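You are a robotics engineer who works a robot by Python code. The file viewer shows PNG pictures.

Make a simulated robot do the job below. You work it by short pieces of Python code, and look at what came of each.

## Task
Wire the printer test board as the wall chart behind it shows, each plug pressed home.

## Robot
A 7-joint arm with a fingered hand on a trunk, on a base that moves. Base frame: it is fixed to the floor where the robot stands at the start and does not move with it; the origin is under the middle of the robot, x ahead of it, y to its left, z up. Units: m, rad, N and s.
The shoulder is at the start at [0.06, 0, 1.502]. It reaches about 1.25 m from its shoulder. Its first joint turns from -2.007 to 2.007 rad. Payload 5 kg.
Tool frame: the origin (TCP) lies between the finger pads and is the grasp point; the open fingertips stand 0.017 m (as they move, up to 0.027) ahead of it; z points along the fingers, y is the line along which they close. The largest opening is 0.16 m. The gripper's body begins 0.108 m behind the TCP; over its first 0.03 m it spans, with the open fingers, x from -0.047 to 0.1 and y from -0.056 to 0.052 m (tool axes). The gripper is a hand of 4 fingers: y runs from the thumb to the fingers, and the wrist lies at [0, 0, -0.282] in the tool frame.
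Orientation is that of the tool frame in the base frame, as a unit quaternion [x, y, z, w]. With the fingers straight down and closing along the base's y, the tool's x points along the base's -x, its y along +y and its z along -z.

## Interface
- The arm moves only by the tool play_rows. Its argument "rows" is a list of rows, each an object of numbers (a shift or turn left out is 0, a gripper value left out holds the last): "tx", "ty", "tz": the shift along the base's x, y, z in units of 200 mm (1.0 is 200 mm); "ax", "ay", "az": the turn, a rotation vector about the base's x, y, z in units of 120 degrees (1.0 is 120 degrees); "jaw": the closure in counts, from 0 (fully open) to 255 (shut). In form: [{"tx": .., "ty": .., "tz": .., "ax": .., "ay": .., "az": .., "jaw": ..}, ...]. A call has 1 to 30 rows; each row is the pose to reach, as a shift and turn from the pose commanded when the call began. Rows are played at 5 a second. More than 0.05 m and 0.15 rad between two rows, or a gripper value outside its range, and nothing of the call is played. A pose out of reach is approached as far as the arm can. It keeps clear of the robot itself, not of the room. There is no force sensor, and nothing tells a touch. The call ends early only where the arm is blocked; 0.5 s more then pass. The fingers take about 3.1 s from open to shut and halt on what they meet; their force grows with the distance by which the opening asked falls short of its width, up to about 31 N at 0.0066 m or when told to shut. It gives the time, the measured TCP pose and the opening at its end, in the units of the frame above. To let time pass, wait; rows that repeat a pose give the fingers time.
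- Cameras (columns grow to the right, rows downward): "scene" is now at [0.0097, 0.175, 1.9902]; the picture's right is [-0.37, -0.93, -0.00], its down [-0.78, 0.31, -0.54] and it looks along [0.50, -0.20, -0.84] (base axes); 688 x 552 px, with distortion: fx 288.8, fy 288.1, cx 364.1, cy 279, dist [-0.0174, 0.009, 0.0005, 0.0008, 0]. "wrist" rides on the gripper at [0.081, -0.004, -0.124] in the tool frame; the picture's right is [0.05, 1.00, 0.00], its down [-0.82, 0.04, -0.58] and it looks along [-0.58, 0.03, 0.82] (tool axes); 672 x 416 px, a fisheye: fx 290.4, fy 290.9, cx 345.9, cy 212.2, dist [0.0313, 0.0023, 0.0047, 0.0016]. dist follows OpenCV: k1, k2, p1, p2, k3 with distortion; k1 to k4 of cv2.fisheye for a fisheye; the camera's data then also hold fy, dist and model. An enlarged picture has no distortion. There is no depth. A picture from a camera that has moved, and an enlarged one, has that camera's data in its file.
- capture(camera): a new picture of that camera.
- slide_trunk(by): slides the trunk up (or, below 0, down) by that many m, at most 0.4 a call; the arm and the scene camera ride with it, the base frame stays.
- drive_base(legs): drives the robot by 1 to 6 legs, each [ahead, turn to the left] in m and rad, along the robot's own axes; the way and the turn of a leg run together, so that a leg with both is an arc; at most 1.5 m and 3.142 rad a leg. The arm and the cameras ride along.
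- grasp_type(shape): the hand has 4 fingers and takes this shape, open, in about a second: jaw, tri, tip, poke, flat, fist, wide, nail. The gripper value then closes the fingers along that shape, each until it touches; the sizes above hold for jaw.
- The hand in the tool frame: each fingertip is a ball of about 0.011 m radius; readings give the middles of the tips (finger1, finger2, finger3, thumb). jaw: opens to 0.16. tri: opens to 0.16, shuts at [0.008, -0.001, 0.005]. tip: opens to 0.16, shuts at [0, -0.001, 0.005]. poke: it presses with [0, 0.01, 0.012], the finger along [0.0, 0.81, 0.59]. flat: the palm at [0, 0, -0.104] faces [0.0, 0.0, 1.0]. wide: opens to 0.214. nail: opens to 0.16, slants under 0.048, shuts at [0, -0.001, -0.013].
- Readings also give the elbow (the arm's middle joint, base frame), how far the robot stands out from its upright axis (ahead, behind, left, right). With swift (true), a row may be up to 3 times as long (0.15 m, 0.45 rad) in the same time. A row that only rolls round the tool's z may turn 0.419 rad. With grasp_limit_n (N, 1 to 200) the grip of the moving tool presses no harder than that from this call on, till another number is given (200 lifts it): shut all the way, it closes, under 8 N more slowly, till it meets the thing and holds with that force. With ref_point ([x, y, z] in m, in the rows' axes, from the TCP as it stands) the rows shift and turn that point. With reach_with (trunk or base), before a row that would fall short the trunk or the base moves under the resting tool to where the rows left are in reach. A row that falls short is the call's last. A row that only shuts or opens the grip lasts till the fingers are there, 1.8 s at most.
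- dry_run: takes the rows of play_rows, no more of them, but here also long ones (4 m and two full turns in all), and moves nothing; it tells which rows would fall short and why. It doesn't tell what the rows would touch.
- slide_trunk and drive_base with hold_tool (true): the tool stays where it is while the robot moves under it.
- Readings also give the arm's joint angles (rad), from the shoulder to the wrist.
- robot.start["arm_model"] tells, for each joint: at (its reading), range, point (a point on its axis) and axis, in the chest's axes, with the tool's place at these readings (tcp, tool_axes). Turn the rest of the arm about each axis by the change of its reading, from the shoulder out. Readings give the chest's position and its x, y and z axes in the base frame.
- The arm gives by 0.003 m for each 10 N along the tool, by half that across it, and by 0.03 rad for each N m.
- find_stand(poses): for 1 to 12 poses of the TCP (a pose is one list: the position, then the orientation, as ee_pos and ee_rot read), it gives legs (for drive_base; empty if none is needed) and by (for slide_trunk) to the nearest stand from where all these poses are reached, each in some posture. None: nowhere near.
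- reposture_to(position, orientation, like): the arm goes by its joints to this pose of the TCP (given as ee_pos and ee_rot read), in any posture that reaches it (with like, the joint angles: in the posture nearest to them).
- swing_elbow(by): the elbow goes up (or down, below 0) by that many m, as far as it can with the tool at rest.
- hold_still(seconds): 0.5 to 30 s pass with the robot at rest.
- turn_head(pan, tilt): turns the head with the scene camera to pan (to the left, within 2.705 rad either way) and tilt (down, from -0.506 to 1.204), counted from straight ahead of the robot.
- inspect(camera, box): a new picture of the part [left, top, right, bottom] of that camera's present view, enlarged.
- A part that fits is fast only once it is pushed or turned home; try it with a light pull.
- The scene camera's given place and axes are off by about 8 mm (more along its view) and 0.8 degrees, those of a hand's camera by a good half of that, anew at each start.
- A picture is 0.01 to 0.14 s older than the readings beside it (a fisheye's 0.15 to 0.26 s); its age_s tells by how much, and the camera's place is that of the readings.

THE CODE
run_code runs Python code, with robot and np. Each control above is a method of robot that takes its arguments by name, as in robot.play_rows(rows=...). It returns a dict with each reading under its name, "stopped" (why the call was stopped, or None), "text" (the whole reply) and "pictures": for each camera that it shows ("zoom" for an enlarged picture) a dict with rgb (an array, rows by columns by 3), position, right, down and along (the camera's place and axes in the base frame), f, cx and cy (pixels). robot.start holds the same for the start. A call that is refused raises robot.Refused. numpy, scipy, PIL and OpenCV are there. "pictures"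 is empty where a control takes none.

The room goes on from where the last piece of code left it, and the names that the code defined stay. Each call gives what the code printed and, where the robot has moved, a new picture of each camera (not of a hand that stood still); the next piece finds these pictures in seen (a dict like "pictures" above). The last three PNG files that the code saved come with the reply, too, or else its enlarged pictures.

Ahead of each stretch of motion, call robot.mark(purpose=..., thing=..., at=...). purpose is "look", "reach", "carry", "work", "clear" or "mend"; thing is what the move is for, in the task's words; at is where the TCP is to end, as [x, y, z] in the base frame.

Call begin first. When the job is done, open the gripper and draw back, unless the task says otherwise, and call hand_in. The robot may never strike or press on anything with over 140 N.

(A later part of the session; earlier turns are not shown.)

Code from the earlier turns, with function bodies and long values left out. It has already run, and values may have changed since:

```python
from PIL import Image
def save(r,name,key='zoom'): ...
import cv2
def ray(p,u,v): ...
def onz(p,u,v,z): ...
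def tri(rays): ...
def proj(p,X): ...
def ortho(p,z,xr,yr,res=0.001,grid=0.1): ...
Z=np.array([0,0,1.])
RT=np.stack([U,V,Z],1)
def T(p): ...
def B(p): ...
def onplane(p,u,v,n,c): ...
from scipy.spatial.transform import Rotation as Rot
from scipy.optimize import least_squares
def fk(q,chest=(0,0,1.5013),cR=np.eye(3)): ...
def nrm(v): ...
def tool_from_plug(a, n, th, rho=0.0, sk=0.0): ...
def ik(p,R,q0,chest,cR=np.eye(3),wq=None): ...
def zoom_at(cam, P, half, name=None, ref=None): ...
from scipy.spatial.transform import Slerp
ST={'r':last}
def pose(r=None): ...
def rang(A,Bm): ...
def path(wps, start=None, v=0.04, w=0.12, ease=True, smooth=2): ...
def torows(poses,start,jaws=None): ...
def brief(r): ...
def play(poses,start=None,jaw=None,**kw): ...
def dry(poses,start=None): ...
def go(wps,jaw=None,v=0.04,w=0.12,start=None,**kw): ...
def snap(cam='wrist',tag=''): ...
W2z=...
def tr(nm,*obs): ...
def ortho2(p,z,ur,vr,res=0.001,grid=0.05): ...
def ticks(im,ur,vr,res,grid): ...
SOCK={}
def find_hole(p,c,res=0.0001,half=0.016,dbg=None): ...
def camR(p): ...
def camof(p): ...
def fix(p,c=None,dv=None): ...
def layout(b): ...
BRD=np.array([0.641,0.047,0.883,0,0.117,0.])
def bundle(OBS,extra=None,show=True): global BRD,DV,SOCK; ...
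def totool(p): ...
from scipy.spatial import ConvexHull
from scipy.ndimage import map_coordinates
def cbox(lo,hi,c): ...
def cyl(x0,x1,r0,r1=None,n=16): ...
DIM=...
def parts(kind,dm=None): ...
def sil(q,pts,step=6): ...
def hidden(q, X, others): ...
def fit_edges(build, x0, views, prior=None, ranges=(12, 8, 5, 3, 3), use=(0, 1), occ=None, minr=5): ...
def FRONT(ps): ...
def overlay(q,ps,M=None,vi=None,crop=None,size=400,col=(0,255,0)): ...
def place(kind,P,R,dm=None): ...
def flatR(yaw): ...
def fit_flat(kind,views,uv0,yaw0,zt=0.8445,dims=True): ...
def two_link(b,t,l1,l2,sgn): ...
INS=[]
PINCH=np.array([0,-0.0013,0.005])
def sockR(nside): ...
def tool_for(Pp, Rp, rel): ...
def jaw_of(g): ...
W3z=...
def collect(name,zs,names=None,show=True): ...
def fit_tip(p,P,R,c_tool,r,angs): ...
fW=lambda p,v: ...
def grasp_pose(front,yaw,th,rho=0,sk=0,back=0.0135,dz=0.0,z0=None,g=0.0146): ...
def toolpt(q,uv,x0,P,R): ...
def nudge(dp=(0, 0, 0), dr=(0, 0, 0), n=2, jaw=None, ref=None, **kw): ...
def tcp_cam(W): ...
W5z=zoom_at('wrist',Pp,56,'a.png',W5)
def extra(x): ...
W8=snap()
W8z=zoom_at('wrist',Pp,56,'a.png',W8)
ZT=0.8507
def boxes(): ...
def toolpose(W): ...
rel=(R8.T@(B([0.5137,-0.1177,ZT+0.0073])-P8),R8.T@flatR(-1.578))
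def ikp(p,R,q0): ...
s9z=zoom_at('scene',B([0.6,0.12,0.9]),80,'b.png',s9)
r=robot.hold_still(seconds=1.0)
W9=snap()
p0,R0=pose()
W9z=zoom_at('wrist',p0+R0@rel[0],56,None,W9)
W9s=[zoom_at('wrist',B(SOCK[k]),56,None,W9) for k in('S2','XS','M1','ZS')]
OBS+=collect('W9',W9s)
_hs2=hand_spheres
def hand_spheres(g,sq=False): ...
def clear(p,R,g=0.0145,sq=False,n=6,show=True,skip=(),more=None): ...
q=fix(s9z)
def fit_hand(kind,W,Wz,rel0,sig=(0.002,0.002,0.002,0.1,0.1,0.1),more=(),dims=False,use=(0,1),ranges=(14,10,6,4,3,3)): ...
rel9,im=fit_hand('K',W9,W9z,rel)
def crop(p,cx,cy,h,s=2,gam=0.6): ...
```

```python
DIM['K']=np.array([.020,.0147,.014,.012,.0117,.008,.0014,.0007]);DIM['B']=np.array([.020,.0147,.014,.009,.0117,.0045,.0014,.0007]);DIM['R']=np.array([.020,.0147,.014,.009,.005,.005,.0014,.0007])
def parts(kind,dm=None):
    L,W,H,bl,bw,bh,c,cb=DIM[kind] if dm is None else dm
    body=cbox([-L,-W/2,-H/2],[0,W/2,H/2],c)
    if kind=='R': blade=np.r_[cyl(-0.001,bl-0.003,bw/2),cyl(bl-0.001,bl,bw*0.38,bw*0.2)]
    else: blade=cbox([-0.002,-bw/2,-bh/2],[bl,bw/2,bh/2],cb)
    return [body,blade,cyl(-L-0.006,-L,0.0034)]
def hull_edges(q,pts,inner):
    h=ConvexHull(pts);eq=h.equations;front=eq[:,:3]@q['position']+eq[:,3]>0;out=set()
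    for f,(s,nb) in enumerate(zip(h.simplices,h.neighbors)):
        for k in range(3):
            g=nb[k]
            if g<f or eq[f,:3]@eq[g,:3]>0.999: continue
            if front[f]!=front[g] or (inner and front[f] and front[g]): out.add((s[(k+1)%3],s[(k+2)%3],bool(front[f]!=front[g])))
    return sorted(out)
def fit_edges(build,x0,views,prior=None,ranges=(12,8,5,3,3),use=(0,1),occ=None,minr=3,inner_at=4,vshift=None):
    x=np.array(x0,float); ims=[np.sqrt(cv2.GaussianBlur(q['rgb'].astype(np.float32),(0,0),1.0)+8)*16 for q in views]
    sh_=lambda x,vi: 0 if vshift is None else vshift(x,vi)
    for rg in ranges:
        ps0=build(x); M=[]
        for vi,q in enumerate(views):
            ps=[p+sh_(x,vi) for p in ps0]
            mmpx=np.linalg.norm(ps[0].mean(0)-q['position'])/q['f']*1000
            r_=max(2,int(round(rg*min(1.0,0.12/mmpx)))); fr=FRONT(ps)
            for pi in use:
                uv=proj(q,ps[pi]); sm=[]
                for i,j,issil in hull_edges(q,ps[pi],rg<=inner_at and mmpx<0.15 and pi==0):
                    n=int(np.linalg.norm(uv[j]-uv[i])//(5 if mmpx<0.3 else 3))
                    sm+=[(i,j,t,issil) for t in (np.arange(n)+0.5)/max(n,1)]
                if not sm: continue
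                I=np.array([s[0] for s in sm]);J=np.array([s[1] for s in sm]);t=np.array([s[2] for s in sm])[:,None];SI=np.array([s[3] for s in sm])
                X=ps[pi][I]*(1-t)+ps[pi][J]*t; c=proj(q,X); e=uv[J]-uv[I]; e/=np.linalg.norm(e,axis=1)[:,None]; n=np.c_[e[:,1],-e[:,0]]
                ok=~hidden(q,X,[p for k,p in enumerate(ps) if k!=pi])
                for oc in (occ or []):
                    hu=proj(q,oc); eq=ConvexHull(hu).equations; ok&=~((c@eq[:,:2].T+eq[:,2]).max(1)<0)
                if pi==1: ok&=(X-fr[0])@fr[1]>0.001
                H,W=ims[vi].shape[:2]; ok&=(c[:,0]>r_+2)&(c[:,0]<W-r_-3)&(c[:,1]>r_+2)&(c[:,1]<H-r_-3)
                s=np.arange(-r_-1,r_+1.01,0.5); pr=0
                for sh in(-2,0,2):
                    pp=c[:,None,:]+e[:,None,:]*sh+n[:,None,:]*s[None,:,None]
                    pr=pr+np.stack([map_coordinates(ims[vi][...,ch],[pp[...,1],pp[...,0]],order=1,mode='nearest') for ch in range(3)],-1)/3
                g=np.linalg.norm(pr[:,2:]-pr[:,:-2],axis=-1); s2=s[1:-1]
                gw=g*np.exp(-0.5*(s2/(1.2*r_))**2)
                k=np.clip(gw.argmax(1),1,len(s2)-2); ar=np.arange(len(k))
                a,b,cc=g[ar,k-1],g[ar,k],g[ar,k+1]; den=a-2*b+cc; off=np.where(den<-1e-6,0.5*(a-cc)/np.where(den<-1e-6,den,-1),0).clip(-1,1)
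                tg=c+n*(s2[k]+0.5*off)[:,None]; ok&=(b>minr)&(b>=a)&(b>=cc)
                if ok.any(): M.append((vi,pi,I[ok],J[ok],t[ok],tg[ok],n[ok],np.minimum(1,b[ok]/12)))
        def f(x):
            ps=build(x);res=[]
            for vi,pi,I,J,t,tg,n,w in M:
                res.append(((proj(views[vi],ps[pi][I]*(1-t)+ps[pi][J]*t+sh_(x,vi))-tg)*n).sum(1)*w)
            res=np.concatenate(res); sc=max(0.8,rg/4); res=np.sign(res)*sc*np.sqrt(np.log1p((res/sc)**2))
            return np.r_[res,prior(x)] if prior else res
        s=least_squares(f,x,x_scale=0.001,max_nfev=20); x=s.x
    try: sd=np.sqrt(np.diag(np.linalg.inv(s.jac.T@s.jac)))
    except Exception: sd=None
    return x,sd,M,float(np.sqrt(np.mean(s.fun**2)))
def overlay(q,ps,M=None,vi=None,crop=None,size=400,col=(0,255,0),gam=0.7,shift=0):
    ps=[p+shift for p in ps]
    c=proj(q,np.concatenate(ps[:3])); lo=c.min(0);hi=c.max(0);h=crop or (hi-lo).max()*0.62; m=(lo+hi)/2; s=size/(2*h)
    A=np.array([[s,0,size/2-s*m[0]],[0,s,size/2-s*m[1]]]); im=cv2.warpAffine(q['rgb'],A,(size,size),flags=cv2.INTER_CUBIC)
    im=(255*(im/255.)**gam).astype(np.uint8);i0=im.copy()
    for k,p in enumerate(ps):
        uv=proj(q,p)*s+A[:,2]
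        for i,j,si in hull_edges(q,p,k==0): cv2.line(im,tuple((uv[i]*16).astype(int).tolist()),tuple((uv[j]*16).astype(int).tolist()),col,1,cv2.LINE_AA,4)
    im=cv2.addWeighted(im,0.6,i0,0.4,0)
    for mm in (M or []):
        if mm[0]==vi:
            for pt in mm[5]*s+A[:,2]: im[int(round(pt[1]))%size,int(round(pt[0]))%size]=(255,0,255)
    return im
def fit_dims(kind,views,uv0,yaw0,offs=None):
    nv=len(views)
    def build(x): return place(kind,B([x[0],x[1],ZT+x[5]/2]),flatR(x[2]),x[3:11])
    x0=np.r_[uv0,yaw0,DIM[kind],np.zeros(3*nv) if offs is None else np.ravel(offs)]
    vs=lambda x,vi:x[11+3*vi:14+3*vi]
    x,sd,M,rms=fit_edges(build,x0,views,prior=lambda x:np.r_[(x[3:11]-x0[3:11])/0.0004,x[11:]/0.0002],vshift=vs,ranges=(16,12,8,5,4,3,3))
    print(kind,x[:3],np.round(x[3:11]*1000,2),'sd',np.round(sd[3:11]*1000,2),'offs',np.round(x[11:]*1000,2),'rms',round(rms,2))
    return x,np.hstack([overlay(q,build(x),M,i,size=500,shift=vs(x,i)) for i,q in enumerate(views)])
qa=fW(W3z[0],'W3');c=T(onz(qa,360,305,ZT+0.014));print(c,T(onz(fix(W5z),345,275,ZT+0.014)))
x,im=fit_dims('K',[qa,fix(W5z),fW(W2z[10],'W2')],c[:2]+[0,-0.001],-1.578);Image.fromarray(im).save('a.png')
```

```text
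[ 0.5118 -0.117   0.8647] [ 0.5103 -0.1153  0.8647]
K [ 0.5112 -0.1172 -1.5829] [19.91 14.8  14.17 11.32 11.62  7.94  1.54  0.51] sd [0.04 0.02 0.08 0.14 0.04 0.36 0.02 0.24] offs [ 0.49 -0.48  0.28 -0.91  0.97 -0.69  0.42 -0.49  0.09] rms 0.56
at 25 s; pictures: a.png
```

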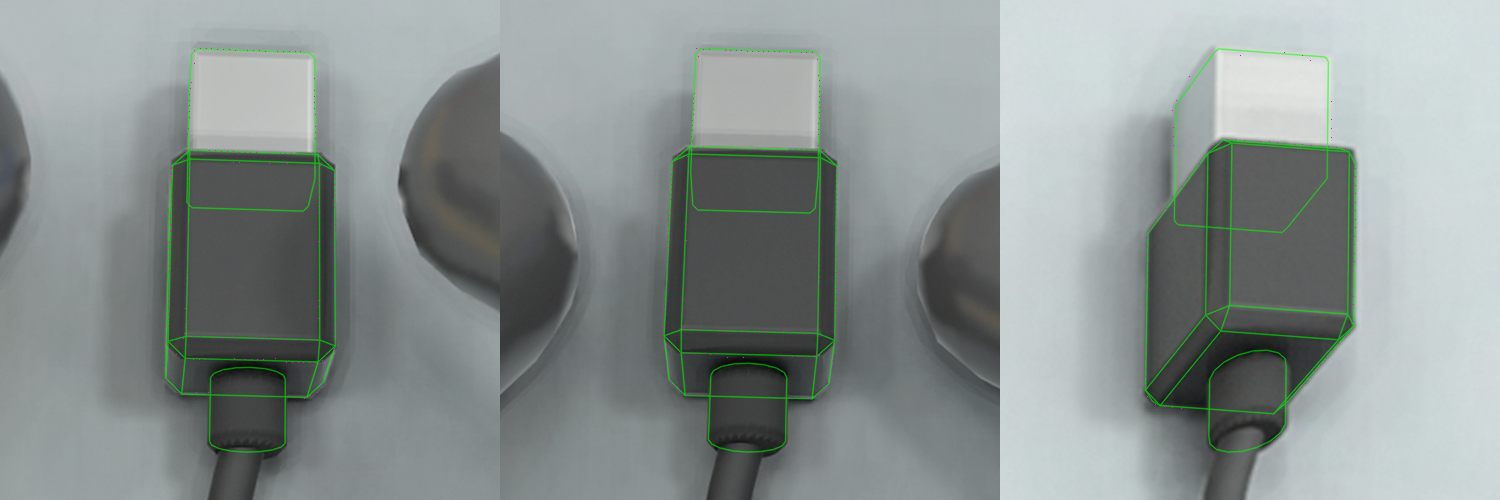

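```python
DIM['K']=x[3:11].copy()
for k in 'BR': DIM[k][[0,1,2,6,7]]=DIM['K'][[0,1,2,6,7]]
def describe(rel):
    t,R=rel;a=R[:,0];y=R.T@np.array([0,1,0]);c=R.T@(PINCH-t)
    print(' theta %.1f rho %.1f skew %.1f  pinch in plug mm'%(np.degrees(np.arctan2(a[0],a[2])),np.degrees(np.arcsin(y[2])),np.degrees(np.arcsin(-y[0]))),np.round(c*1000,1),'tip in tool',np.round((t+a*0.0113)*1000,2))
rel8,im8=fit_hand('K',W8,W8z,rel);describe(rel8)
P8,R8=toolpose(W8);print('on table',T(P8+R8@rel8[0]),RT.T@R8@rel8[1])
rel9,im=fit_hand('K',W9,W9z,rel8);describe(rel9);Image.fromarray(np.hstack([im8,im])).save('a.png')
```

```text
d [-1.86  1.05 -0.03 -8.18  5.03 28.9 ] sd [ 0.11  0.04  0.22 11.01  3.19  4.58] rms 0.43
 theta 35.2 rho -2.5 skew 2.4  pinch in plug mm [-12.4  -1.5   5.5] tip in tool [ 9.06 -3.56 27.53]
on table [ 0.5148 -0.1158  0.858 ] [[ 0.0217  0.9997  0.0082]
 [-0.9998  0.0217 -0.005 ]
 [-0.0051 -0.0081  1.    ]]
d [ -1.16  -0.42   1.91  33.46 -27.3   16.4 ] sd [0.12 0.03 0.22 9.3  3.6  3.73] rms 0.5
 theta 36.7 rho -0.5 skew 3.4  pinch in plug mm [-11.2  -0.8   3.9] tip in tool [10.22 -3.37 25.3 ]
at 25 s; pictures: a.png
```

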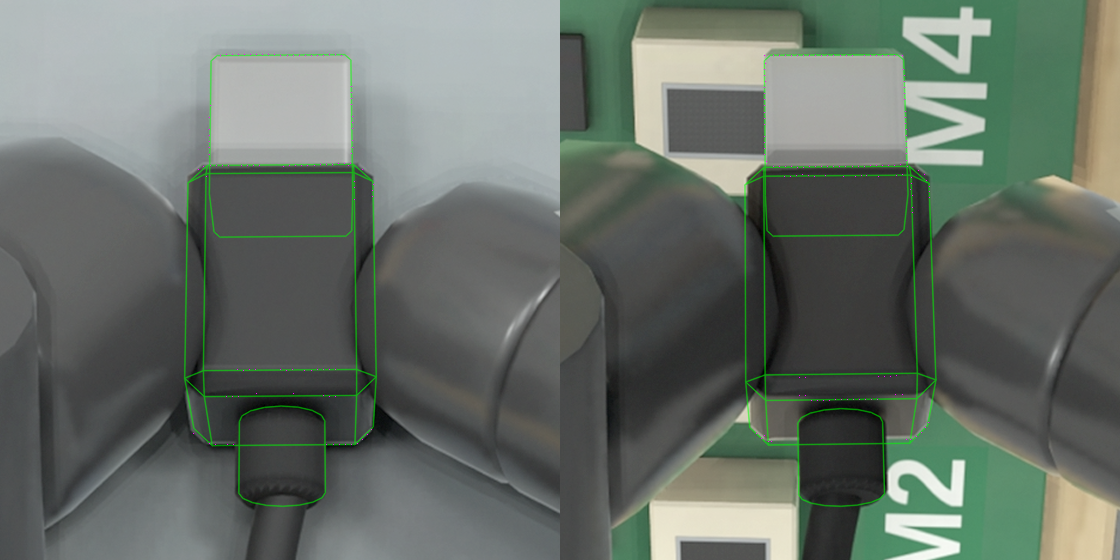

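```python
import inspect as _ins
def fit_edges(build,x0,views,prior=None,ranges=(12,8,5,3,3),use=(0,1),occ=None,minr=2.0,inner_at=5,vshift=None):
    x=np.array(x0,float); ims=[np.sqrt(cv2.GaussianBlur(q['rgb'].astype(np.float32),(0,0),0.9)+8)*16 for q in views]
    sh_=lambda x,vi: 0 if vshift is None else vshift(x,vi)
    for rg in ranges:
        ps0=build(x); M=[]
        for vi,q in enumerate(views):
            ps=[p+sh_(x,vi) for p in ps0]
            mmpx=np.linalg.norm(ps[0].mean(0)-q['position'])/q['f']*1000
            r_=max(2,int(round(rg*min(1.0,0.12/mmpx)))); fr=FRONT(ps)
            for pi in use:
                uv=proj(q,ps[pi]); sm=[]
                for i,j,issil in hull_edges(q,ps[pi],rg<=inner_at and mmpx<0.15 and len(ps[pi])==24):
                    L=np.linalg.norm(uv[j]-uv[i]); n=int(L//(5 if mmpx<0.3 else 3))
                    sm+=[(i,j,t,min(7,L*min(t,1-t))) for t in (np.arange(n)+0.5)/max(n,1)]
                if not sm: continue
                I=np.array([s[0] for s in sm]);J=np.array([s[1] for s in sm]);t=np.array([s[2] for s in sm])[:,None];EX=np.array([s[3] for s in sm])
                X=ps[pi][I]*(1-t)+ps[pi][J]*t; c=proj(q,X); e=uv[J]-uv[I]; e/=np.linalg.norm(e,axis=1)[:,None]; n=np.c_[e[:,1],-e[:,0]]
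                ok=~hidden(q,X,[p for k,p in enumerate(ps) if k!=pi])
                for oc in (occ or []):
                    hu=proj(q,oc); eq=ConvexHull(hu).equations; ok&=~((c@eq[:,:2].T+eq[:,2]).max(1)<0)
                if pi==1: ok&=(X-fr[0])@fr[1]>0.002
                H,W=ims[vi].shape[:2]; ok&=(c[:,0]>r_+2)&(c[:,0]<W-r_-3)&(c[:,1]>r_+2)&(c[:,1]<H-r_-3)
                s=np.arange(-r_-1,r_+1.01,0.5); pr=0
                for sh in np.linspace(-1,1,7):
                    pp=c[:,None,:]+e[:,None,:]*(sh*EX)[:,None,None]+n[:,None,:]*s[None,:,None]
                    pr=pr+np.stack([map_coordinates(ims[vi][...,ch],[pp[...,1],pp[...,0]],order=1,mode='nearest') for ch in range(3)],-1)/7
                g=np.linalg.norm(pr[:,2:]-pr[:,:-2],axis=-1); s2=s[1:-1]
                pk=np.zeros_like(g,bool);pk[:,1:-1]=(g[:,1:-1]>=g[:,:-2])&(g[:,1:-1]>=g[:,2:])
                gw=np.where(pk,(np.sqrt(g) if rg<=inner_at else g)*np.exp(-0.5*(s2/(0.8*r_ if rg<=inner_at else 1.2*r_))**2),0)
                k=np.clip(gw.argmax(1),1,len(s2)-2); ar=np.arange(len(k))
                a,b,cc=g[ar,k-1],g[ar,k],g[ar,k+1]; den=a-2*b+cc; off=np.where(den<-1e-6,0.5*(a-cc)/np.where(den<-1e-6,den,-1),0).clip(-1,1)
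                tg=c+n*(s2[k]+0.5*off)[:,None]; ok&=(b>minr)&pk[ar,k]
                if ok.any(): M.append((vi,pi,I[ok],J[ok],t[ok],tg[ok],n[ok],np.minimum(1,b[ok]/10)))
        def f(x):
            ps=build(x);res=[]
            for vi,pi,I,J,t,tg,n,w in M:
                res.append(((proj(views[vi],ps[pi][I]*(1-t)+ps[pi][J]*t+sh_(x,vi))-tg)*n).sum(1)*w)
            res=np.concatenate(res); sc=max(1.0,rg/3); res=np.sign(res)*sc*np.sqrt(np.log1p((res/sc)**2))
            return np.r_[res,prior(x)] if prior else res
        s=least_squares(f,x,x_scale=0.001,max_nfev=20); x=s.x
    try: sd=np.sqrt(np.diag(np.linalg.inv(s.jac.T@s.jac)))
    except Exception: sd=None
    return x,sd,M,float(np.sqrt(np.mean(s.fun**2)))
def overlay(q,ps,M=None,vi=None,crop=None,size=400,col=(0,255,0),gam=0.7,shift=0,extra=()):
    ps=[p+shift for p in ps]
    c=proj(q,np.concatenate(list(ps[:3])+list(extra))); lo=c.min(0);hi=c.max(0);h=crop or (hi-lo).max()*0.58; m=(lo+hi)/2; s=size/(2*h)
    A=np.array([[s,0,size/2-s*m[0]],[0,s,size/2-s*m[1]]]); im=cv2.warpAffine(q['rgb'],A,(size,size),flags=cv2.INTER_CUBIC)
    im=(255*(im/255.)**gam).astype(np.uint8)
    for k,p in enumerate(ps[:2]):
        uv=proj(q,p)*s+A[:,2]
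        for i,j,si in hull_edges(q,p,len(p)==24):
            n=max(1,int(np.linalg.norm(uv[i]-uv[j])//7)); tt=((np.arange(n)+0.5)/n)[:,None]; X=p[i]*(1-tt)+p[j]*tt
            for pt in (proj(q,X)*s+A[:,2])[~hidden(q,X,[o for m_,o in enumerate(ps) if m_!=k])]: cv2.circle(im,tuple((pt*16).astype(int).tolist()),12,col,-1,cv2.LINE_AA,4)
    for e in extra:
        uv=proj(q,e)*s+A[:,2]; cv2.polylines(im,[(uv*16).astype(np.int32)],True,(255,0,0),1,cv2.LINE_AA,4)
    return im
DIM['K'][3]=0.0119;DIM['K'][7]=0.0008
def fit_dims(kind,views,uv0,yaw0,offs=None,sig=0.0003,ranges=(16,12,8,5,4,3,3)):
    nv=len(views)
    def build(x): return place(kind,B([x[0],x[1],ZT+x[5]/2]),flatR(x[2]),x[3:11])
    x0=np.r_[uv0,yaw0,DIM[kind],np.zeros(3*nv) if offs is None else np.ravel(offs)]
    vs=lambda x,vi:x[11+3*vi:14+3*vi]
    x,sd,M,rms=fit_edges(build,x0,views,prior=lambda x:np.r_[(x[3:11]-x0[3:11])/sig,x[11:]/0.0002],vshift=vs,ranges=ranges)
    print(kind,x[:3],np.round(x[3:11]*1000,2),'sd',np.round(sd[3:11]*1000,2),'offs',np.round(x[11:]*1000,2),'rms',round(rms,2))
    return x,np.hstack([overlay(q,build(x),M,i,size=500,shift=vs(x,i)) for i,q in enumerate(views)])
x2,im=fit_dims('K',[qa,fix(W5z),fW(W2z[10],'W2')],x[:2],x[2],offs=x[11:],ranges=(4,3,3,3));DIM['K']=x2[3:11].copy()
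SPH=np.random.RandomState(0).randn(300,3);SPH/=np.linalg.norm(SPH,axis=1)[:,None]
def fit_hand(kind,W,Wz,rel0,sd_depth=0.00008,more=(),use=(0,1),ranges=(14,10,7,5,4,3,3),size=560,extra=(),occ2=()):
    P,R=toolpose(W); ft=np.array(W['rd']['fingertips'])
    occ=[P+R@ft[3]+SPH*0.0145,P+R@ft[1]+SPH*0.0125]+list(occ2)
    views=[fix(Wz)]+list(more); los=R.T@nrm(P+R@PINCH-views[0]['position'])
    def getrel(x):
        dR=Rot.from_rotvec(rel0[1]@x[3:6]).as_matrix(); return PINCH+dR@(rel0[0]-PINCH)+x[:3],dR@rel0[1]
    def build(x):
        t,Rr=getrel(x); return place(kind,P+R@t,R@Rr)
    x,sd,M,rms=fit_edges(build,np.zeros(6),views,prior=lambda x:np.r_[x[:3]/0.002,x[:3]@los/sd_depth,x[3:]/0.03],occ=occ,use=use,ranges=ranges)
    print('d',np.round(x*1000,2),'depth',round(x[:3]@los*1000,2),'rms',round(rms,2),'n',sum(len(m[2]) for m in M));describe(getrel(x))
    return getrel(x),np.hstack([overlay(q,build(x),M,i,size=size,extra=extra) for i,q in enumerate(views)])
rel8,im8=fit_hand('K',W8,W8z,rel8,sd_depth=0.001,ranges=(4,3,3))
rel9,im9=fit_hand('K',W9,W9z,rel8)
rel9b,im=fit_hand('K',W9,W9z,rel9,sd_depth=0.001,ranges=(3,3,3));Image.fromarray(np.hstack([im8,im9,im])).save('a.png')
```

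```text
K [ 0.5112 -0.1172 -1.5827] [19.86 14.81 14.25 11.83 11.66  8.07  1.56  0.73] sd [0.03 0.02 0.07 0.08 0.03 0.24 0.01 0.03] offs [ 0.49 -0.45  0.31 -0.95  0.96 -0.8   0.45 -0.51  0.13] rms 0.65
d [-0.23  0.06  0.25 14.13 -4.71  0.77] depth 0.33 rms 0.57 n 222
 theta 35.4 rho -1.7 skew 2.4  pinch in plug mm [-12.5  -1.5   5.8] tip in tool [ 8.95 -3.6  27.72]
d [ -0.2    1.02  -0.18  45.05 -19.19  26.49] depth -0.04 rms 0.65 n 230
 theta 36.5 rho 0.9 skew 4.0  pinch in plug mm [-12.1  -0.5   5.9] tip in tool [ 9.18 -3.48 27.26]
d [ 0.13 -0.08 -0.21 -4.86  2.58 -2.48] depth -0.24 rms 0.6 n 226
 theta 36.4 rho 0.6 skew 3.8  pinch in plug mm [-12.1  -0.5   5.7] tip in tool [ 9.25 -3.47 27.08]
at 25 s; pictures: a.png
```

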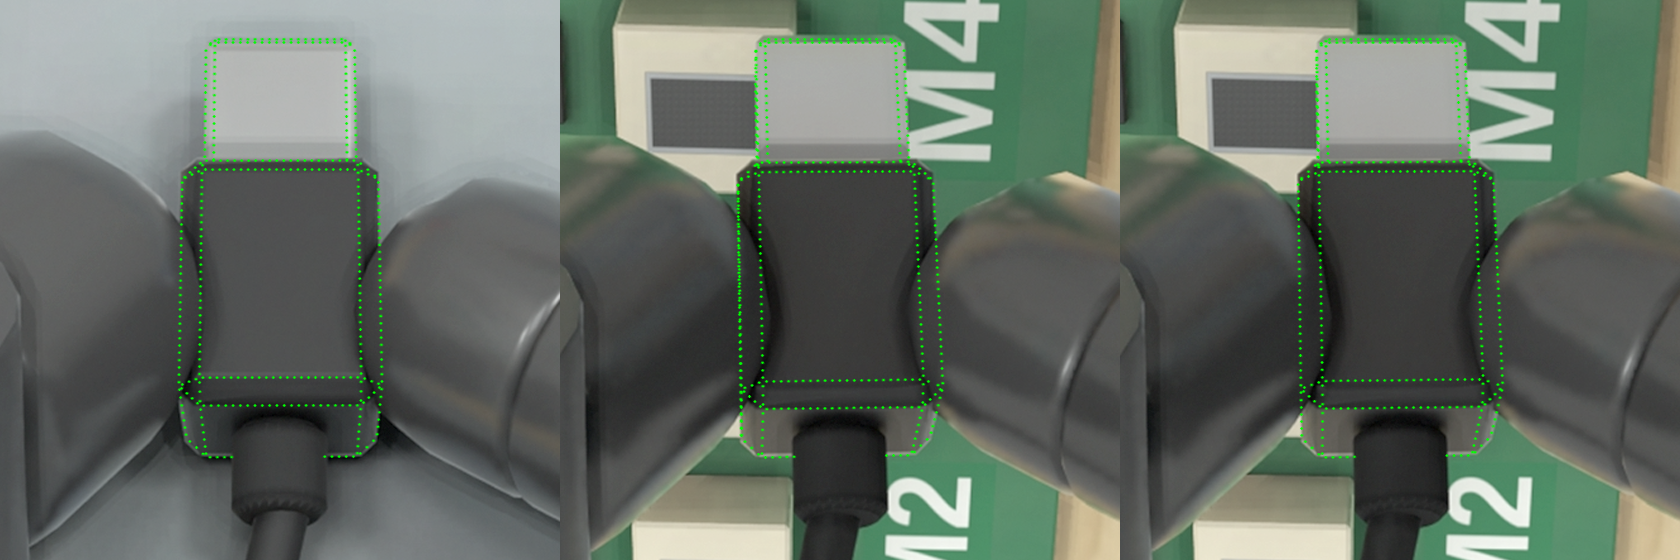

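```python
rel=rel9
tp,tR=tool_for(B(SOCK['XM'])+Z*(0.012+0.012),sockR('R'),rel)
p0,R0=pose(); sl=Slerp([0,1],Rot.from_matrix([R0,tR]))
S=lambda t: sl(t).as_matrix()
wps=[(B([0.585,-0.075,0.97]),S(0.05)),(B([0.675,-0.03,0.97]),S(0.3)),(B([0.745,0.07,0.97]),S(0.6)),(B([0.768,0.18,0.96]),S(0.9)),(tp+Z*0.012,tR),(tp,tR)]
ps=path(wps,v=0.03,w=0.1);print(len(ps));dry(ps)
def sweep(ps,g=0.011,sq=True,skip=(),more=None):
    o=[(clear(p,R,g,sq,show=False,skip=skip,more=more)[0],i) for i,(p,R) in enumerate(ps)]; print('  min clearance',sorted(o)[:3])
sweep(ps)
```

```text
29
every row is in reach
fingertips at the last pose, as now bent (base frame): [[0.694, 0.112, 0.91], [0.778, 0.122, 0.922], [0.705, 0.159, 0.946], [0.81, 0.115, 0.921]]
  min clearance [((17.5, 'thtip', 'motXM'), 28), ((23.3, 'thd', 'shaftXM'), 27), ((28.5, 'thd', 'shaftXM'), 26)]
at 25 s; pictures: scene, wrist
```

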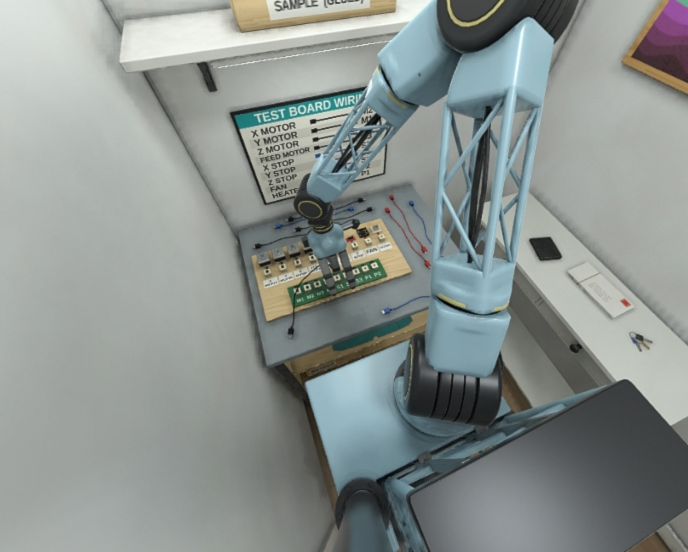

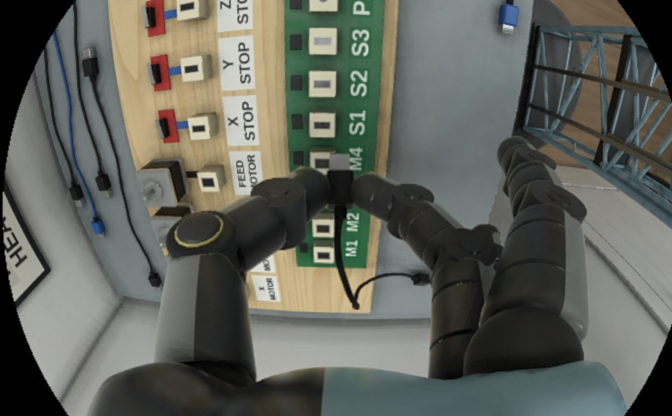

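```python
robot.mark(purpose='carry',thing='black lead plug to X MOTOR',at=list(tp))
r=play(ps+[ps[-1]])
print(r['fingertips'])
W=snap(); p0,R0=pose(); Wz=zoom_at('wrist',p0+R0@(rel[0]+rel[1][:,0]*0.008),56,'a.png',W)
s=snap('scene'); sz=zoom_at('scene',B([0.65,0.2,0.88]),80,'b.png',s)
```

```text
t 31.6 stop None uvz [0.754  0.2668 0.9261] gap 0.0096 q [0.595, 1.222, 1.04, 1.887, -0.681, 0.506, -2.515] elbow [ 0.57 -0.23  1.4 ] chest z 1.2512
 err mm [-2.9  0.7 -1.5] rot [ 0.0003 -0.0069  0.0001]
[[0.0302, 0.0944, 0.0041], [-0.0007, 0.0136, 0.006], [-0.03, 0.0942, 0.0038], [-0.0002, -0.0189, 0.0043]]
at 32 s; pictures: scene, wrist, a.png, b.png
```

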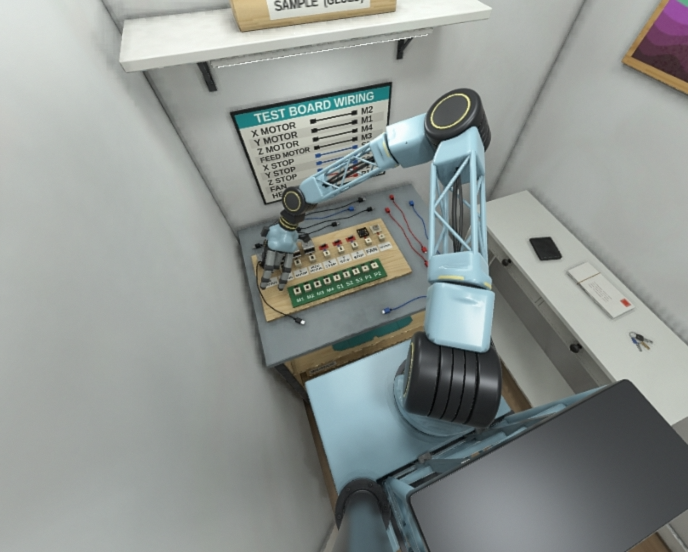

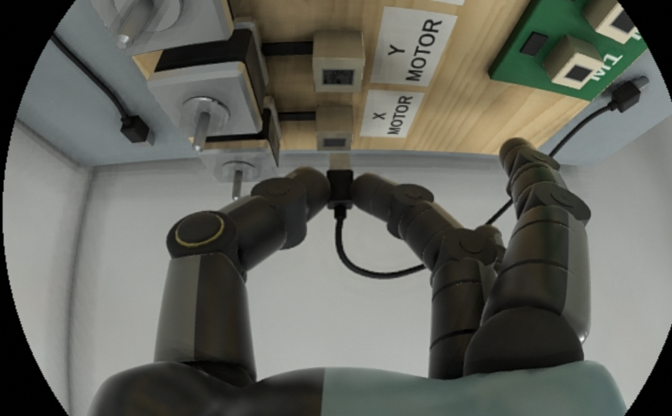

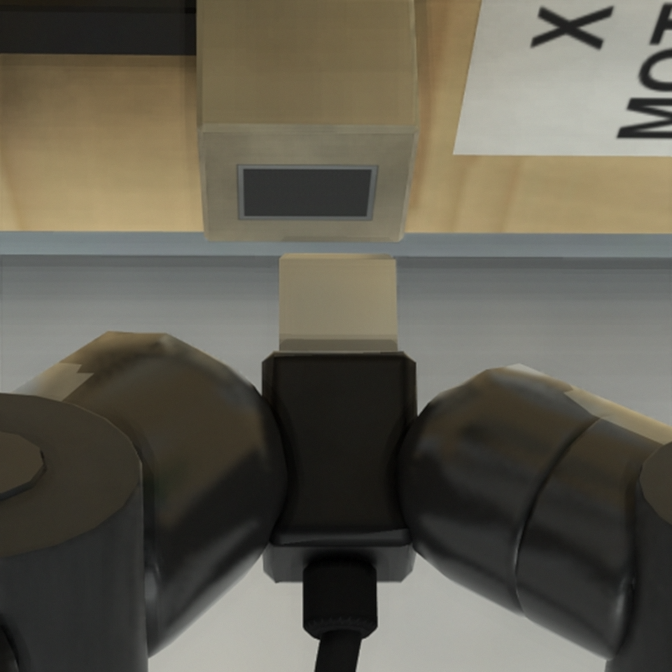

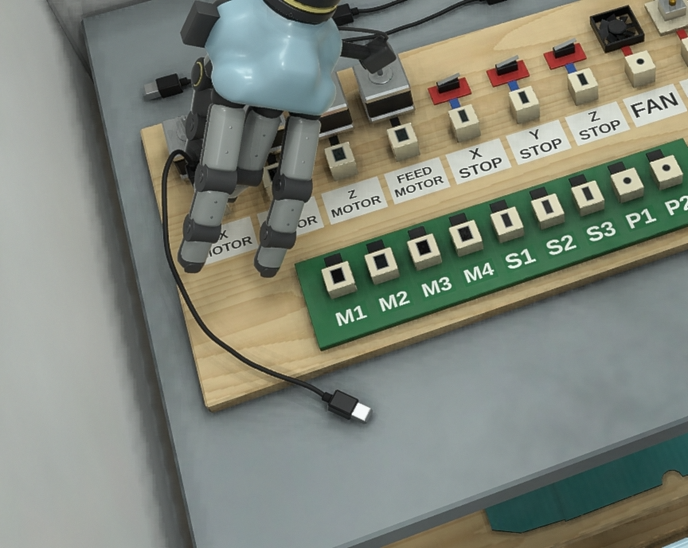

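```python
def sym_center(q,c,res=0.0001,half=0.0135,win=0.0088,srch=0.004):
    ur=(c[0]-half,c[0]+half);vr=(c[1]-half,c[1]+half)
    im,m=ortho2(q,c[2],ur,vr,res); n=int(round(2*half/res)); im=im[:n,:n];m=m[:n,:n]
    k=int(win/res)
    if not m[n//2-k-10:n//2+k+10,n//2-k-10:n//2+k+10].all(): return None
    f=np.sqrt(cv2.GaussianBlur(im.astype(np.float32),(0,0),1.5)+8)
    g=np.sqrt((cv2.Sobel(f,cv2.CV_32F,1,0)**2+cv2.Sobel(f,cv2.CV_32F,0,1)**2).sum(2)); g=np.sqrt(g+0.3)
    cen=np.array([n/2,n/2])
    for it in range(3):
        t=cv2.getRectSubPix(g,(2*k+1,2*k+1),(float(cen[0]),float(cen[1])))[::-1,::-1].copy()
        sc=cv2.matchTemplate(g,t,cv2.TM_CCOEFF_NORMED); _,mx,_,lo=cv2.minMaxLoc(sc); x,y=lo
        if x<1 or y<1 or x>sc.shape[1]-2 or y>sc.shape[0]-2: return None
        dx=0.5*(sc[y,x-1]-sc[y,x+1])/(sc[y,x-1]-2*sc[y,x]+sc[y,x+1]);dy=0.5*(sc[y-1,x]-sc[y+1,x])/(sc[y-1,x]-2*sc[y,x]+sc[y+1,x])
        cen=(cen+np.array([x+dx+k,y+dy+k]))/2
    P=np.array([ur[1]-cen[1]*res,vr[1]-cen[0]*res,c[2]])
    im=np.ascontiguousarray(im);cv2.drawMarker(im,tuple(int(round(a)) for a in cen),(255,0,0),cv2.MARKER_CROSS,14,1)
    return proj(q,B(P)),P,mx,im
def visible(W,k):
    q=fix(W);X=B(SOCK[k]);dv=X-q['position']
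    if nrm(dv)@q['along']<0.42 or np.linalg.norm(dv)>0.36 or -nrm(dv)[2]<0.2: return False
    uv=proj(q,X)
    if not(25<uv[0]<647 and 14<uv[1]<350): return False
    P,R=toolpose(W);nm,c,r=hand_spheres(W['rd']['finger_gap'],W['rd']['fingertips'][0][1]<0.11);C=P+c@R.T-q['position'];e=nrm(dv);t=C@e
    m=(t>0.02)&(t<np.linalg.norm(dv))&np.array([x!='cam' and x!='body' for x in nm])
    return not (np.linalg.norm(C-t[:,None]*e,axis=1)[m]<r[m]+0.004).any()
VN=[10]
def locate(W,names=None,zs=None,minsc=0.8,add=True,maxn=7):
    q=fix(W)
    if names is None:
        names=[k for k in SOCK if k not in INS and visible(W,k)]; names=sorted(names,key=lambda k:np.linalg.norm(B(SOCK[k])-q['position']))[:maxn]
    obs=[];tiles=[];VN[0]+=1;nm='V%d'%VN[0];txt=''
    for k in names:
        dist=np.linalg.norm(B(SOCK[k])-q['position'])
        p=zoom_at('wrist',B(SOCK[k]),max(56,int(290*0.022/dist)),None,q); o=sym_center(fix(p),SOCK[k])
        if o is None: continue
        txt+=' %s(%.1f,%.1f;%.2f)'%(k,*((o[1]-SOCK[k])[:2]*1000),o[2]); tiles.append(cv2.resize(o[3],(135,135),interpolation=cv2.INTER_AREA))
        if o[2]>minsc: obs.append((nm,k,{a:b for a,b in p.items() if a!='rgb'},o[0]))
    def f(dv):
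        res=[]
        for _,k,p,uv in obs:
            qq=fix(p,None,dv);X=B(SOCK[k]);res+=list((proj(qq,X)-uv)/p['f']*np.linalg.norm(X-qq['position'])*(nrm(X-qq['position'])@qq['along'])/0.00008)
        res=np.array(res); res=np.sign(res)*2*np.sqrt(np.log1p((res/2)**2))
        return np.r_[res,dv[:3]/0.001,dv[3:]/0.002]
    s=least_squares(f,np.zeros(6),x_scale=0.001); print(nm,txt,'\n  dv',np.round(s.x*1000,2),'res',np.round(s.fun[:-6],1))
    W['dv']=s.x;W['obs']=obs;W['tiles']=np.hstack(tiles) if tiles else None
    return s.x
def rect(k,a,b):
    yb=BRD[3];ub=np.array([np.cos(yb),np.sin(yb),0]);vb=np.cross(Z,ub)
    return np.array([B(SOCK[k]+ub*x*a/2+vb*y*b/2) for x,y in((1,1),(1,-1),(-1,-1),(-1,1))])
def plug_world(W,rel):
    # plug pose in the base frame, with the camera placed by the sockets it sees
    P,R=toolpose(W);q0=fix(W);q1=fix(W,None,W.get('dv'));dR=camR(q1)@camR(q0).T
    return q1['position']+dR@(P+R@rel[0]-q0['position']),dR@R@rel[1]
def report(W,rel,kind,k,side):
    Pp,Rp=plug_world(W,rel);tip=Pp+Rp[:,0]*DIM[kind][3];Rs=sockR(side)
    e=T(tip)-SOCK[k];er=T(Rot.from_matrix(Rp@Rs.T).as_rotvec())
    print('tip - socket mm',np.round(e*1000,2),'front',np.round((T(Pp)-SOCK[k])*1000,2),'rot err deg',np.round(np.degrees(er),2))
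    return e,er,tip
dv=locate(W)
relA,im=fit_hand('K',W,Wz,rel)
relB,im=fit_hand('K',W,Wz,relA,sd_depth=0.0005,ranges=(3,3,3))
report(W,relA,'K','XM','R');report(W,relB,'K','XM','R')
Image.fromarray(im).save('a.png');Image.fromarray(W['tiles']).save('b.png')
```

```text
V11  YM(-0.8,1.2;0.90) XM(-0.7,2.3;0.96) 
  dv [-0.73 -1.1   0.56  1.26 -0.04 -0.2 ] res [-0.2  0.3  0.1 -0.4]
d [  0.12  -0.28   0.13 -31.69 -25.42 -16.01] depth 0.04 rms 0.63 n 198
 theta 38.0 rho -0.8 skew 3.1  pinch in plug mm [-12.3  -0.7   5.9] tip in tool [ 9.88 -3.21 27.19]
d [-0.26  0.01  0.43 -0.49  0.02 -0.06] depth 0.5 rms 0.56 n 196
 theta 38.0 rho -0.8 skew 3.0  pinch in plug mm [-12.5  -0.7   6.3] tip in tool [ 9.62 -3.2  27.61]
tip - socket mm [-2.92 -1.47  9.82] front [-2.81 -1.14 21.65] rot err deg [-1.6   0.6   1.89]
tip - socket mm [-2.95 -1.01  9.64] front [-2.83 -0.67 21.46] rot err deg [-1.6   0.6   1.92]
at 32 s; pictures: a.png, b.png
```

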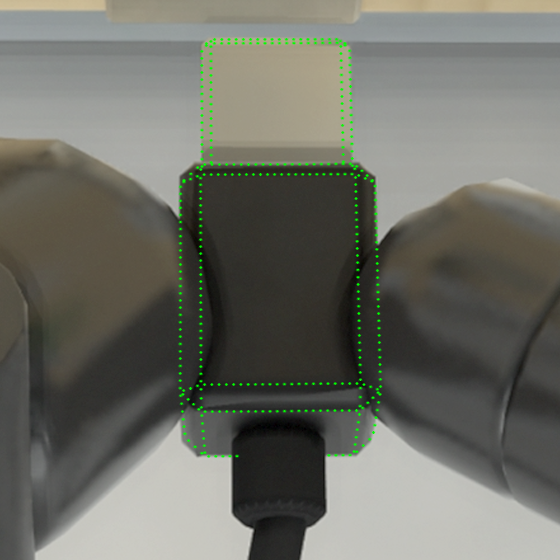

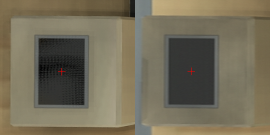

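```python
try: dv=locate(W,['XM','YM','M1'])
except Exception as ex: print(ex)
e,er,tip=report(W,relB,'K','XM','R');Image.fromarray(W['tiles']).save('b.png')
def align(W,rel,kind,k,side,h,gain_r=1.0,n=3,bias=(0,0)):
    e,er,tip=report(W,rel,kind,k,side); P,R=toolpose(W)
    dp=np.array([bias[0]-e[0],bias[1]-e[1],h-e[2]])
    return nudge(dp,-er*gain_r,n=n,ref=tip-P)
robot.mark(purpose='work',thing='press black plug into X MOTOR',at=list(tp-Z*0.024))
r=align(W,relB,'K','XM','R',0.0025);rel=relB
def look(kind,k,side,rel,names=None,sd_depth=0.0002,use=(0,1),ranges=(10,7,5,4,3,3),name='a.png',occ2=()):
    W=snap();P,R=toolpose(W);Wz=zoom_at('wrist',P+R@(rel[0]+rel[1][:,0]*0.002),56,None,W)
    locate(W,names)
    rel2,im=fit_hand(kind,W,Wz,rel,sd_depth=sd_depth,use=use,ranges=ranges,size=672,occ2=occ2)
    report(W,rel2,kind,k,side); W['z']=Wz
    Image.fromarray(np.hstack([(255*(Wz['rgb']/255.)**0.8).astype(np.uint8)[:,100:572],im[:,150:522]])).save(name)
    return W,rel2
W,rel=look('K','XM','R',rel,['XM','YM','M1'])
```

```text
V12  XM(-0.7,2.3;0.96) YM(-0.8,1.2;0.90) 
  dv [-0.73 -1.1   0.56  1.26 -0.04 -0.21] res [ 0.1 -0.4 -0.2  0.3]
tip - socket mm [-2.95 -1.01  9.64] front [-2.83 -0.67 21.46] rot err deg [-1.6   0.6   1.92]
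tip - socket mm [-2.95 -1.01  9.64] front [-2.83 -0.67 21.46] rot err deg [-1.6   0.6   1.92]
t 32.6 stop None uvz [0.7586 0.2649 0.9185] gap 0.0097 q [0.606, 1.237, 1.033, 1.894, -0.689, 0.461, -2.513] elbow [ 0.57 -0.24  1.39] chest z 1.2512
V13  XM(1.0,1.3;0.61) YM(1.0,2.3;0.78) M1(0.4,1.8;0.99) 
  dv [ 0.75 -0.64 -1.28  0.56  0.89 -0.12] res [ 0.1 -0.1]
d [ 0.02  0.08 -0.11 -0.93 -4.68  3.92] depth -0.1 rms 0.68 n 195
 theta 38.2 rho -0.9 skew 3.3  pinch in plug mm [-12.4  -0.6   6.2] tip in tool [ 9.73 -3.21 27.45]
tip - socket mm [ 0.66 -0.77  3.48] front [ 0.59 -0.71 15.3 ] rot err deg [-0.32 -0.3   0.28]
at 33 s; pictures: scene, wrist, b.png, a.png
```

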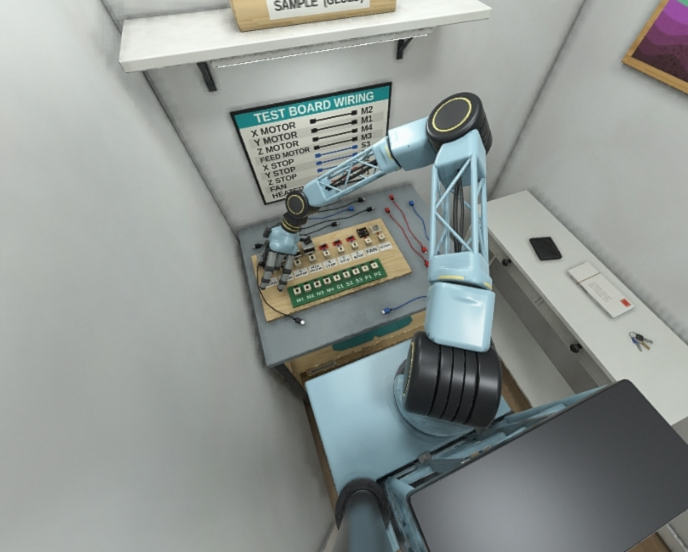

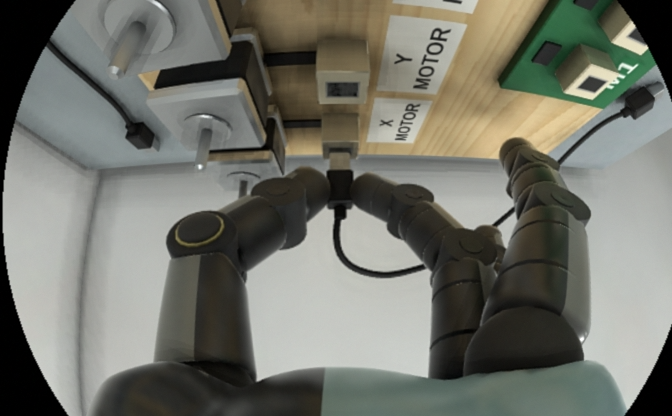

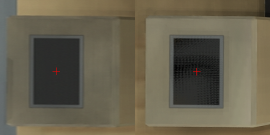

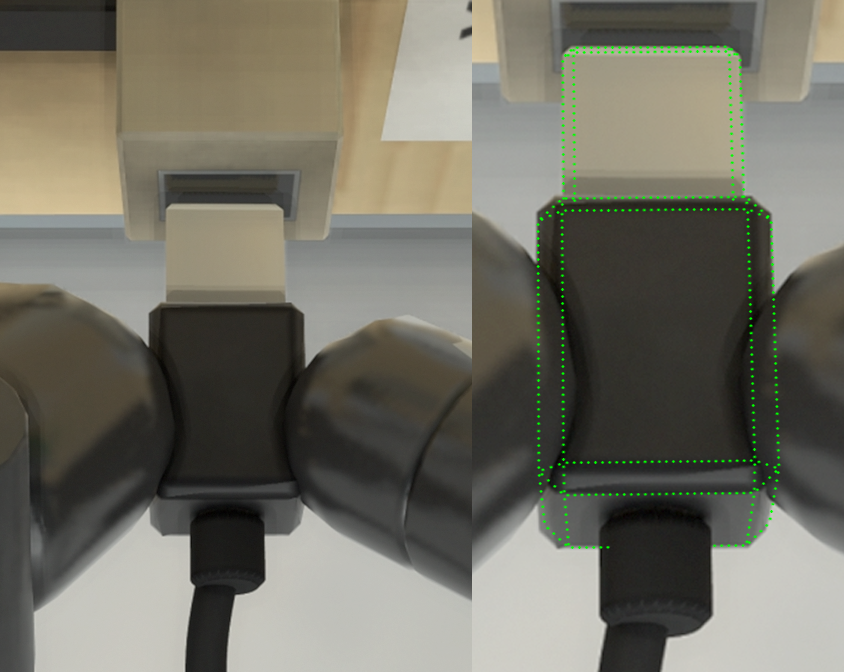

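```python
def kind_of(k): return 'R' if k in('FAN','HEAT','P1','P2') else 'B' if k in('XS','YS','ZS','S1','S2','S3') else 'K'
RIM={'K':(0.0145,0.0108),'B':(0.0146,0.0071),'R':0.0079}
def rim_pts(k):
    yb=BRD[3];ub=np.array([np.cos(yb),np.sin(yb),0]);vb=np.cross(Z,ub);kd=kind_of(k);P=[];N=[]
    if kd=='R':
        for a in np.arange(28)*2*np.pi/28: n=ub*np.cos(a)+vb*np.sin(a);P.append(n*RIM['R']/2);N.append(n)
    else:
        a,b=RIM[kd]
        for s in(1,-1):
            for t in np.linspace(-0.42,0.42,10): P.append(ub*a*t+vb*s*b/2);N.append(vb*s)
            for t in np.linspace(-0.35,0.35,6): P.append(vb*b*t+ub*s*a/2);N.append(ub*s)
    return (SOCK[k]+np.array(P))@RT.T,np.array(N)@RT.T
def locate(W,names=None,occ=(),maxn=6,verbose=True):
    q=fix(W)
    if names is None:
        names=[k for k in SOCK if k not in INS and visible(W,k)]; names=sorted(names,key=lambda k:np.linalg.norm(B(SOCK[k])-q['position']))[:maxn]
    zs={};ims={}
    for k in names:
        dist=np.linalg.norm(B(SOCK[k])-q['position']); uv=proj(q,B(SOCK[k])); h=max(56,int(290*0.022/dist))
        p=zoom_at('wrist',B(SOCK[k]),h,None,q); c=proj(fix(p),B(SOCK[k]))
        if not(20<c[0]<652 and 20<c[1]<652):
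            h=int(min(uv[0],672-uv[0],uv[1],416-uv[1],45))
            if h<12: continue
            p=zoom_at('wrist',B(SOCK[k]),h,None,q)
        zs[k]=p; f=cv2.GaussianBlur(p['rgb'].astype(np.float32),(0,0),1.0); ims[k]=(f[...,0]-f[...,2])/(f.sum(2)+60)*3+0.25*np.log(f.mean(2)+20)*0
    dv=np.zeros(6)
    for rg in(0.0035,0.002,0.001,0.0006):
        M=[]
        for k,p in zs.items():
            qq=fix(p,None,dv);X,N=rim_pts(k);Tn=np.cross(N,Z);c=proj(qq,X);e=proj(qq,X+Tn*0.0005)-c;el=np.linalg.norm(e,axis=1,keepdims=True);e=e/el
            n=np.c_[e[:,1],-e[:,0]];n*=np.sign(((proj(qq,X+N*0.001)-c)*n).sum(1))[:,None]
            pxm=p['f']/((X[0]-qq['position'])@qq['along']); r_=max(2,rg*pxm*0.7); s=np.arange(-r_-1,r_+1.01,0.5)
            ok=(c>r_+3).all(1)&(c<668-r_).all(1)
            for oc in occ:
                hu=proj(fix(p),oc); eq=ConvexHull(hu).equations; ok&=~((c@eq[:,:2].T+eq[:,2]).max(1)<4)
            pr=0
            for sh in(-1,-0.5,0,0.5,1):
                pp=c[:,None,:]+(e*el*sh*(0.6 if kind_of(k)=='R' else 1))[:,None,:]+n[:,None,:]*s[None,:,None]; pr=pr+map_coordinates(ims[k],[pp[...,1],pp[...,0]],order=1,mode='nearest')/5
            g=pr[:,2:]-pr[:,:-2];s2=s[1:-1];kk=np.clip((g*np.exp(-0.5*(s2/(1.5*r_))**2)).argmax(1),1,len(s2)-2);ar=np.arange(len(kk))
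            a,b,cc=g[ar,kk-1],g[ar,kk],g[ar,kk+1];den=a-2*b+cc;off=np.where(den<-1e-9,0.5*(a-cc)/np.where(den<-1e-9,den,-1),0).clip(-1,1)
            ok&=(b>0.012)&(b>=a)&(b>=cc); tg=c+n*(s2[kk]+0.5*off)[:,None]
            if ok.sum()>5: M.append((k,p,X[ok],tg[ok],n[ok],pxm))
        def f(dv):
            res=np.concatenate([((proj(fix(p,None,dv),X)-tg)*n).sum(1)/pxm/0.0002 for k,p,X,tg,n,pxm in M]+[np.zeros(0)]); sc=max(0.6,rg/0.0012)
            return np.r_[np.sign(res)*sc*np.sqrt(np.log1p((res/sc)**2)),dv[:3]/0.001,dv[3:]/0.002]
        sol=least_squares(f,dv,x_scale=0.001);dv=sol.x
    txt=''
    for k,p,X,tg,n,pxm in M:
        res=((proj(fix(p,None,dv),X)-tg)*n).sum(1)/pxm*1000; txt+=' %s:%d/%.2f'%(k,len(X),np.median(np.abs(res)))
    sd=np.sqrt(np.diag(np.linalg.inv(sol.jac.T@sol.jac)))
    if verbose: print('cam',txt,'dv',np.round(dv*1000,2),'sd',np.round(sd[:3]*1000,2))
    W['dv']=dv; VN[0]+=1
    W['obs']=[('V%d'%VN[0],k,{a:b for a,b in p.items() if a!='rgb'},proj(fix(p,None,dv),B(SOCK[k]))) for k,p,X,tg,n,pxm in M if len(X)>20]
    return dv
def look(kind,k,side,rel,names=None,sd_depth=0.0002,use=(0,1),ranges=(10,7,5,4,3,3),name='a.png',occ2=(),W=None):
    W=W or snap();P,R=toolpose(W);Wz=zoom_at('wrist',P+R@(rel[0]+rel[1][:,0]*0.002),56,None,W)
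    rel2,im=fit_hand(kind,W,Wz,rel,sd_depth=sd_depth,use=use,ranges=ranges,size=672,occ2=occ2)
    ft=np.array(W['rd']['fingertips'])
    locate(W,names,occ=place(kind,P+R@rel2[0],R@rel2[1])[:2]+[P+R@ft[3]+SPH*0.0135,P+R@ft[1]+SPH*0.0115])
    report(W,rel2,kind,k,side); W['z']=Wz
    raw=(255*(Wz['rgb']/255.)**0.8).astype(np.uint8)
    for pt in proj(fix(Wz,None,W['dv']),rim_pts(k)[0]): cv2.circle(raw,tuple((pt*16).astype(int).tolist()),12,(255,0,0),-1,cv2.LINE_AA,4)
    Image.fromarray(np.hstack([raw[:,130:542],im[:,170:502]])).save(name)
    return W,rel2
W,rel=look('K','XM','R',rel,['XM','YM','M1','M2'])
```

```text
d [ 0.05 -0.01 -0.1   6.45 -1.64 -1.32] depth -0.11 rms 0.7 n 195
 theta 38.3 rho -0.5 skew 3.2  pinch in plug mm [-12.4  -0.7   6.1] tip in tool [ 9.83 -3.23 27.33]
cam  XM:18/0.02 YM:30/0.10 M1:25/0.12 M2:28/0.04 dv [ 0.75 -0.99 -1.27  0.74  1.02  1.9 ] sd [0.23 0.19 0.14]
tip - socket mm [ 0.59 -1.03  3.14] front [ 0.56 -0.94 14.97] rot err deg [-0.42 -0.11 -0.11]
at 33 s; pictures: a.png
```

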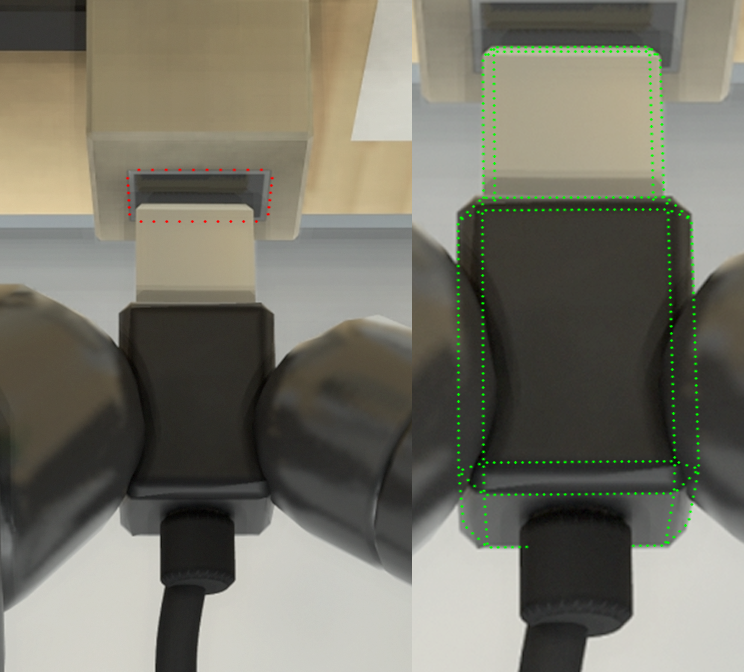

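```python
def steps(lst,jaw=None,ref=None,**kw):
    rows=[]
    for s_ in lst:
        dp=B(s_[:3])/0.2;dr=B(s_[3:6] if len(s_)>=6 else (0,0,0))/np.radians(120)
        row=dict(tx=dp[0],ty=dp[1],tz=dp[2],ax=dr[0],ay=dr[1],az=dr[2]);row={k:float(v) for k,v in row.items()}
        if len(s_) in(4,7): row['jaw']=float(s_[-1])
        elif jaw is not None: row['jaw']=float(jaw)
        rows.append(row)
    if ref is not None: kw['ref_point']=[float(x) for x in ref]
    r=robot.play_rows(rows=rows,**kw);ST['r']=r;brief(r);return r
a,b=-0.0006,0.001
r=steps([(a,b,-0.001),(a,b,-0.003),(a,b,-0.006),(a,b,-0.008),(a,b,-0.009)])
W,rel2=look('K','XM','R',rel,['XM','YM','M1','M2'],use=(0,))
```

```text
t 34.0 stop None uvz [0.7571 0.2654 0.9097] gap 0.01 q [0.602, 1.248, 1.021, 1.892, -0.696, 0.45, -2.515] elbow [ 0.57 -0.24  1.39] chest z 1.2512
d [ -0.28   0.02  -0.21 -25.47  -2.62  -9.58] depth -0.03 rms 0.46 n 113
 theta 38.5 rho -1.9 skew 2.7  pinch in plug mm [-12.   -0.7   6.2] tip in tool [ 9.61 -2.83 27.13]
cam  XM:13/0.08 YM:31/0.10 M1:25/0.16 M2:21/0.17 dv [-0.28 -0.59  1.48 -0.97 -0.29  1.  ] sd [0.23 0.19 0.15]
tip - socket mm [-0.53 -0.64 -5.21] front [-0.44 -0.55  6.62] rot err deg [-0.43  0.42  1.27]
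at 34 s; pictures: scene, wrist, a.png
```

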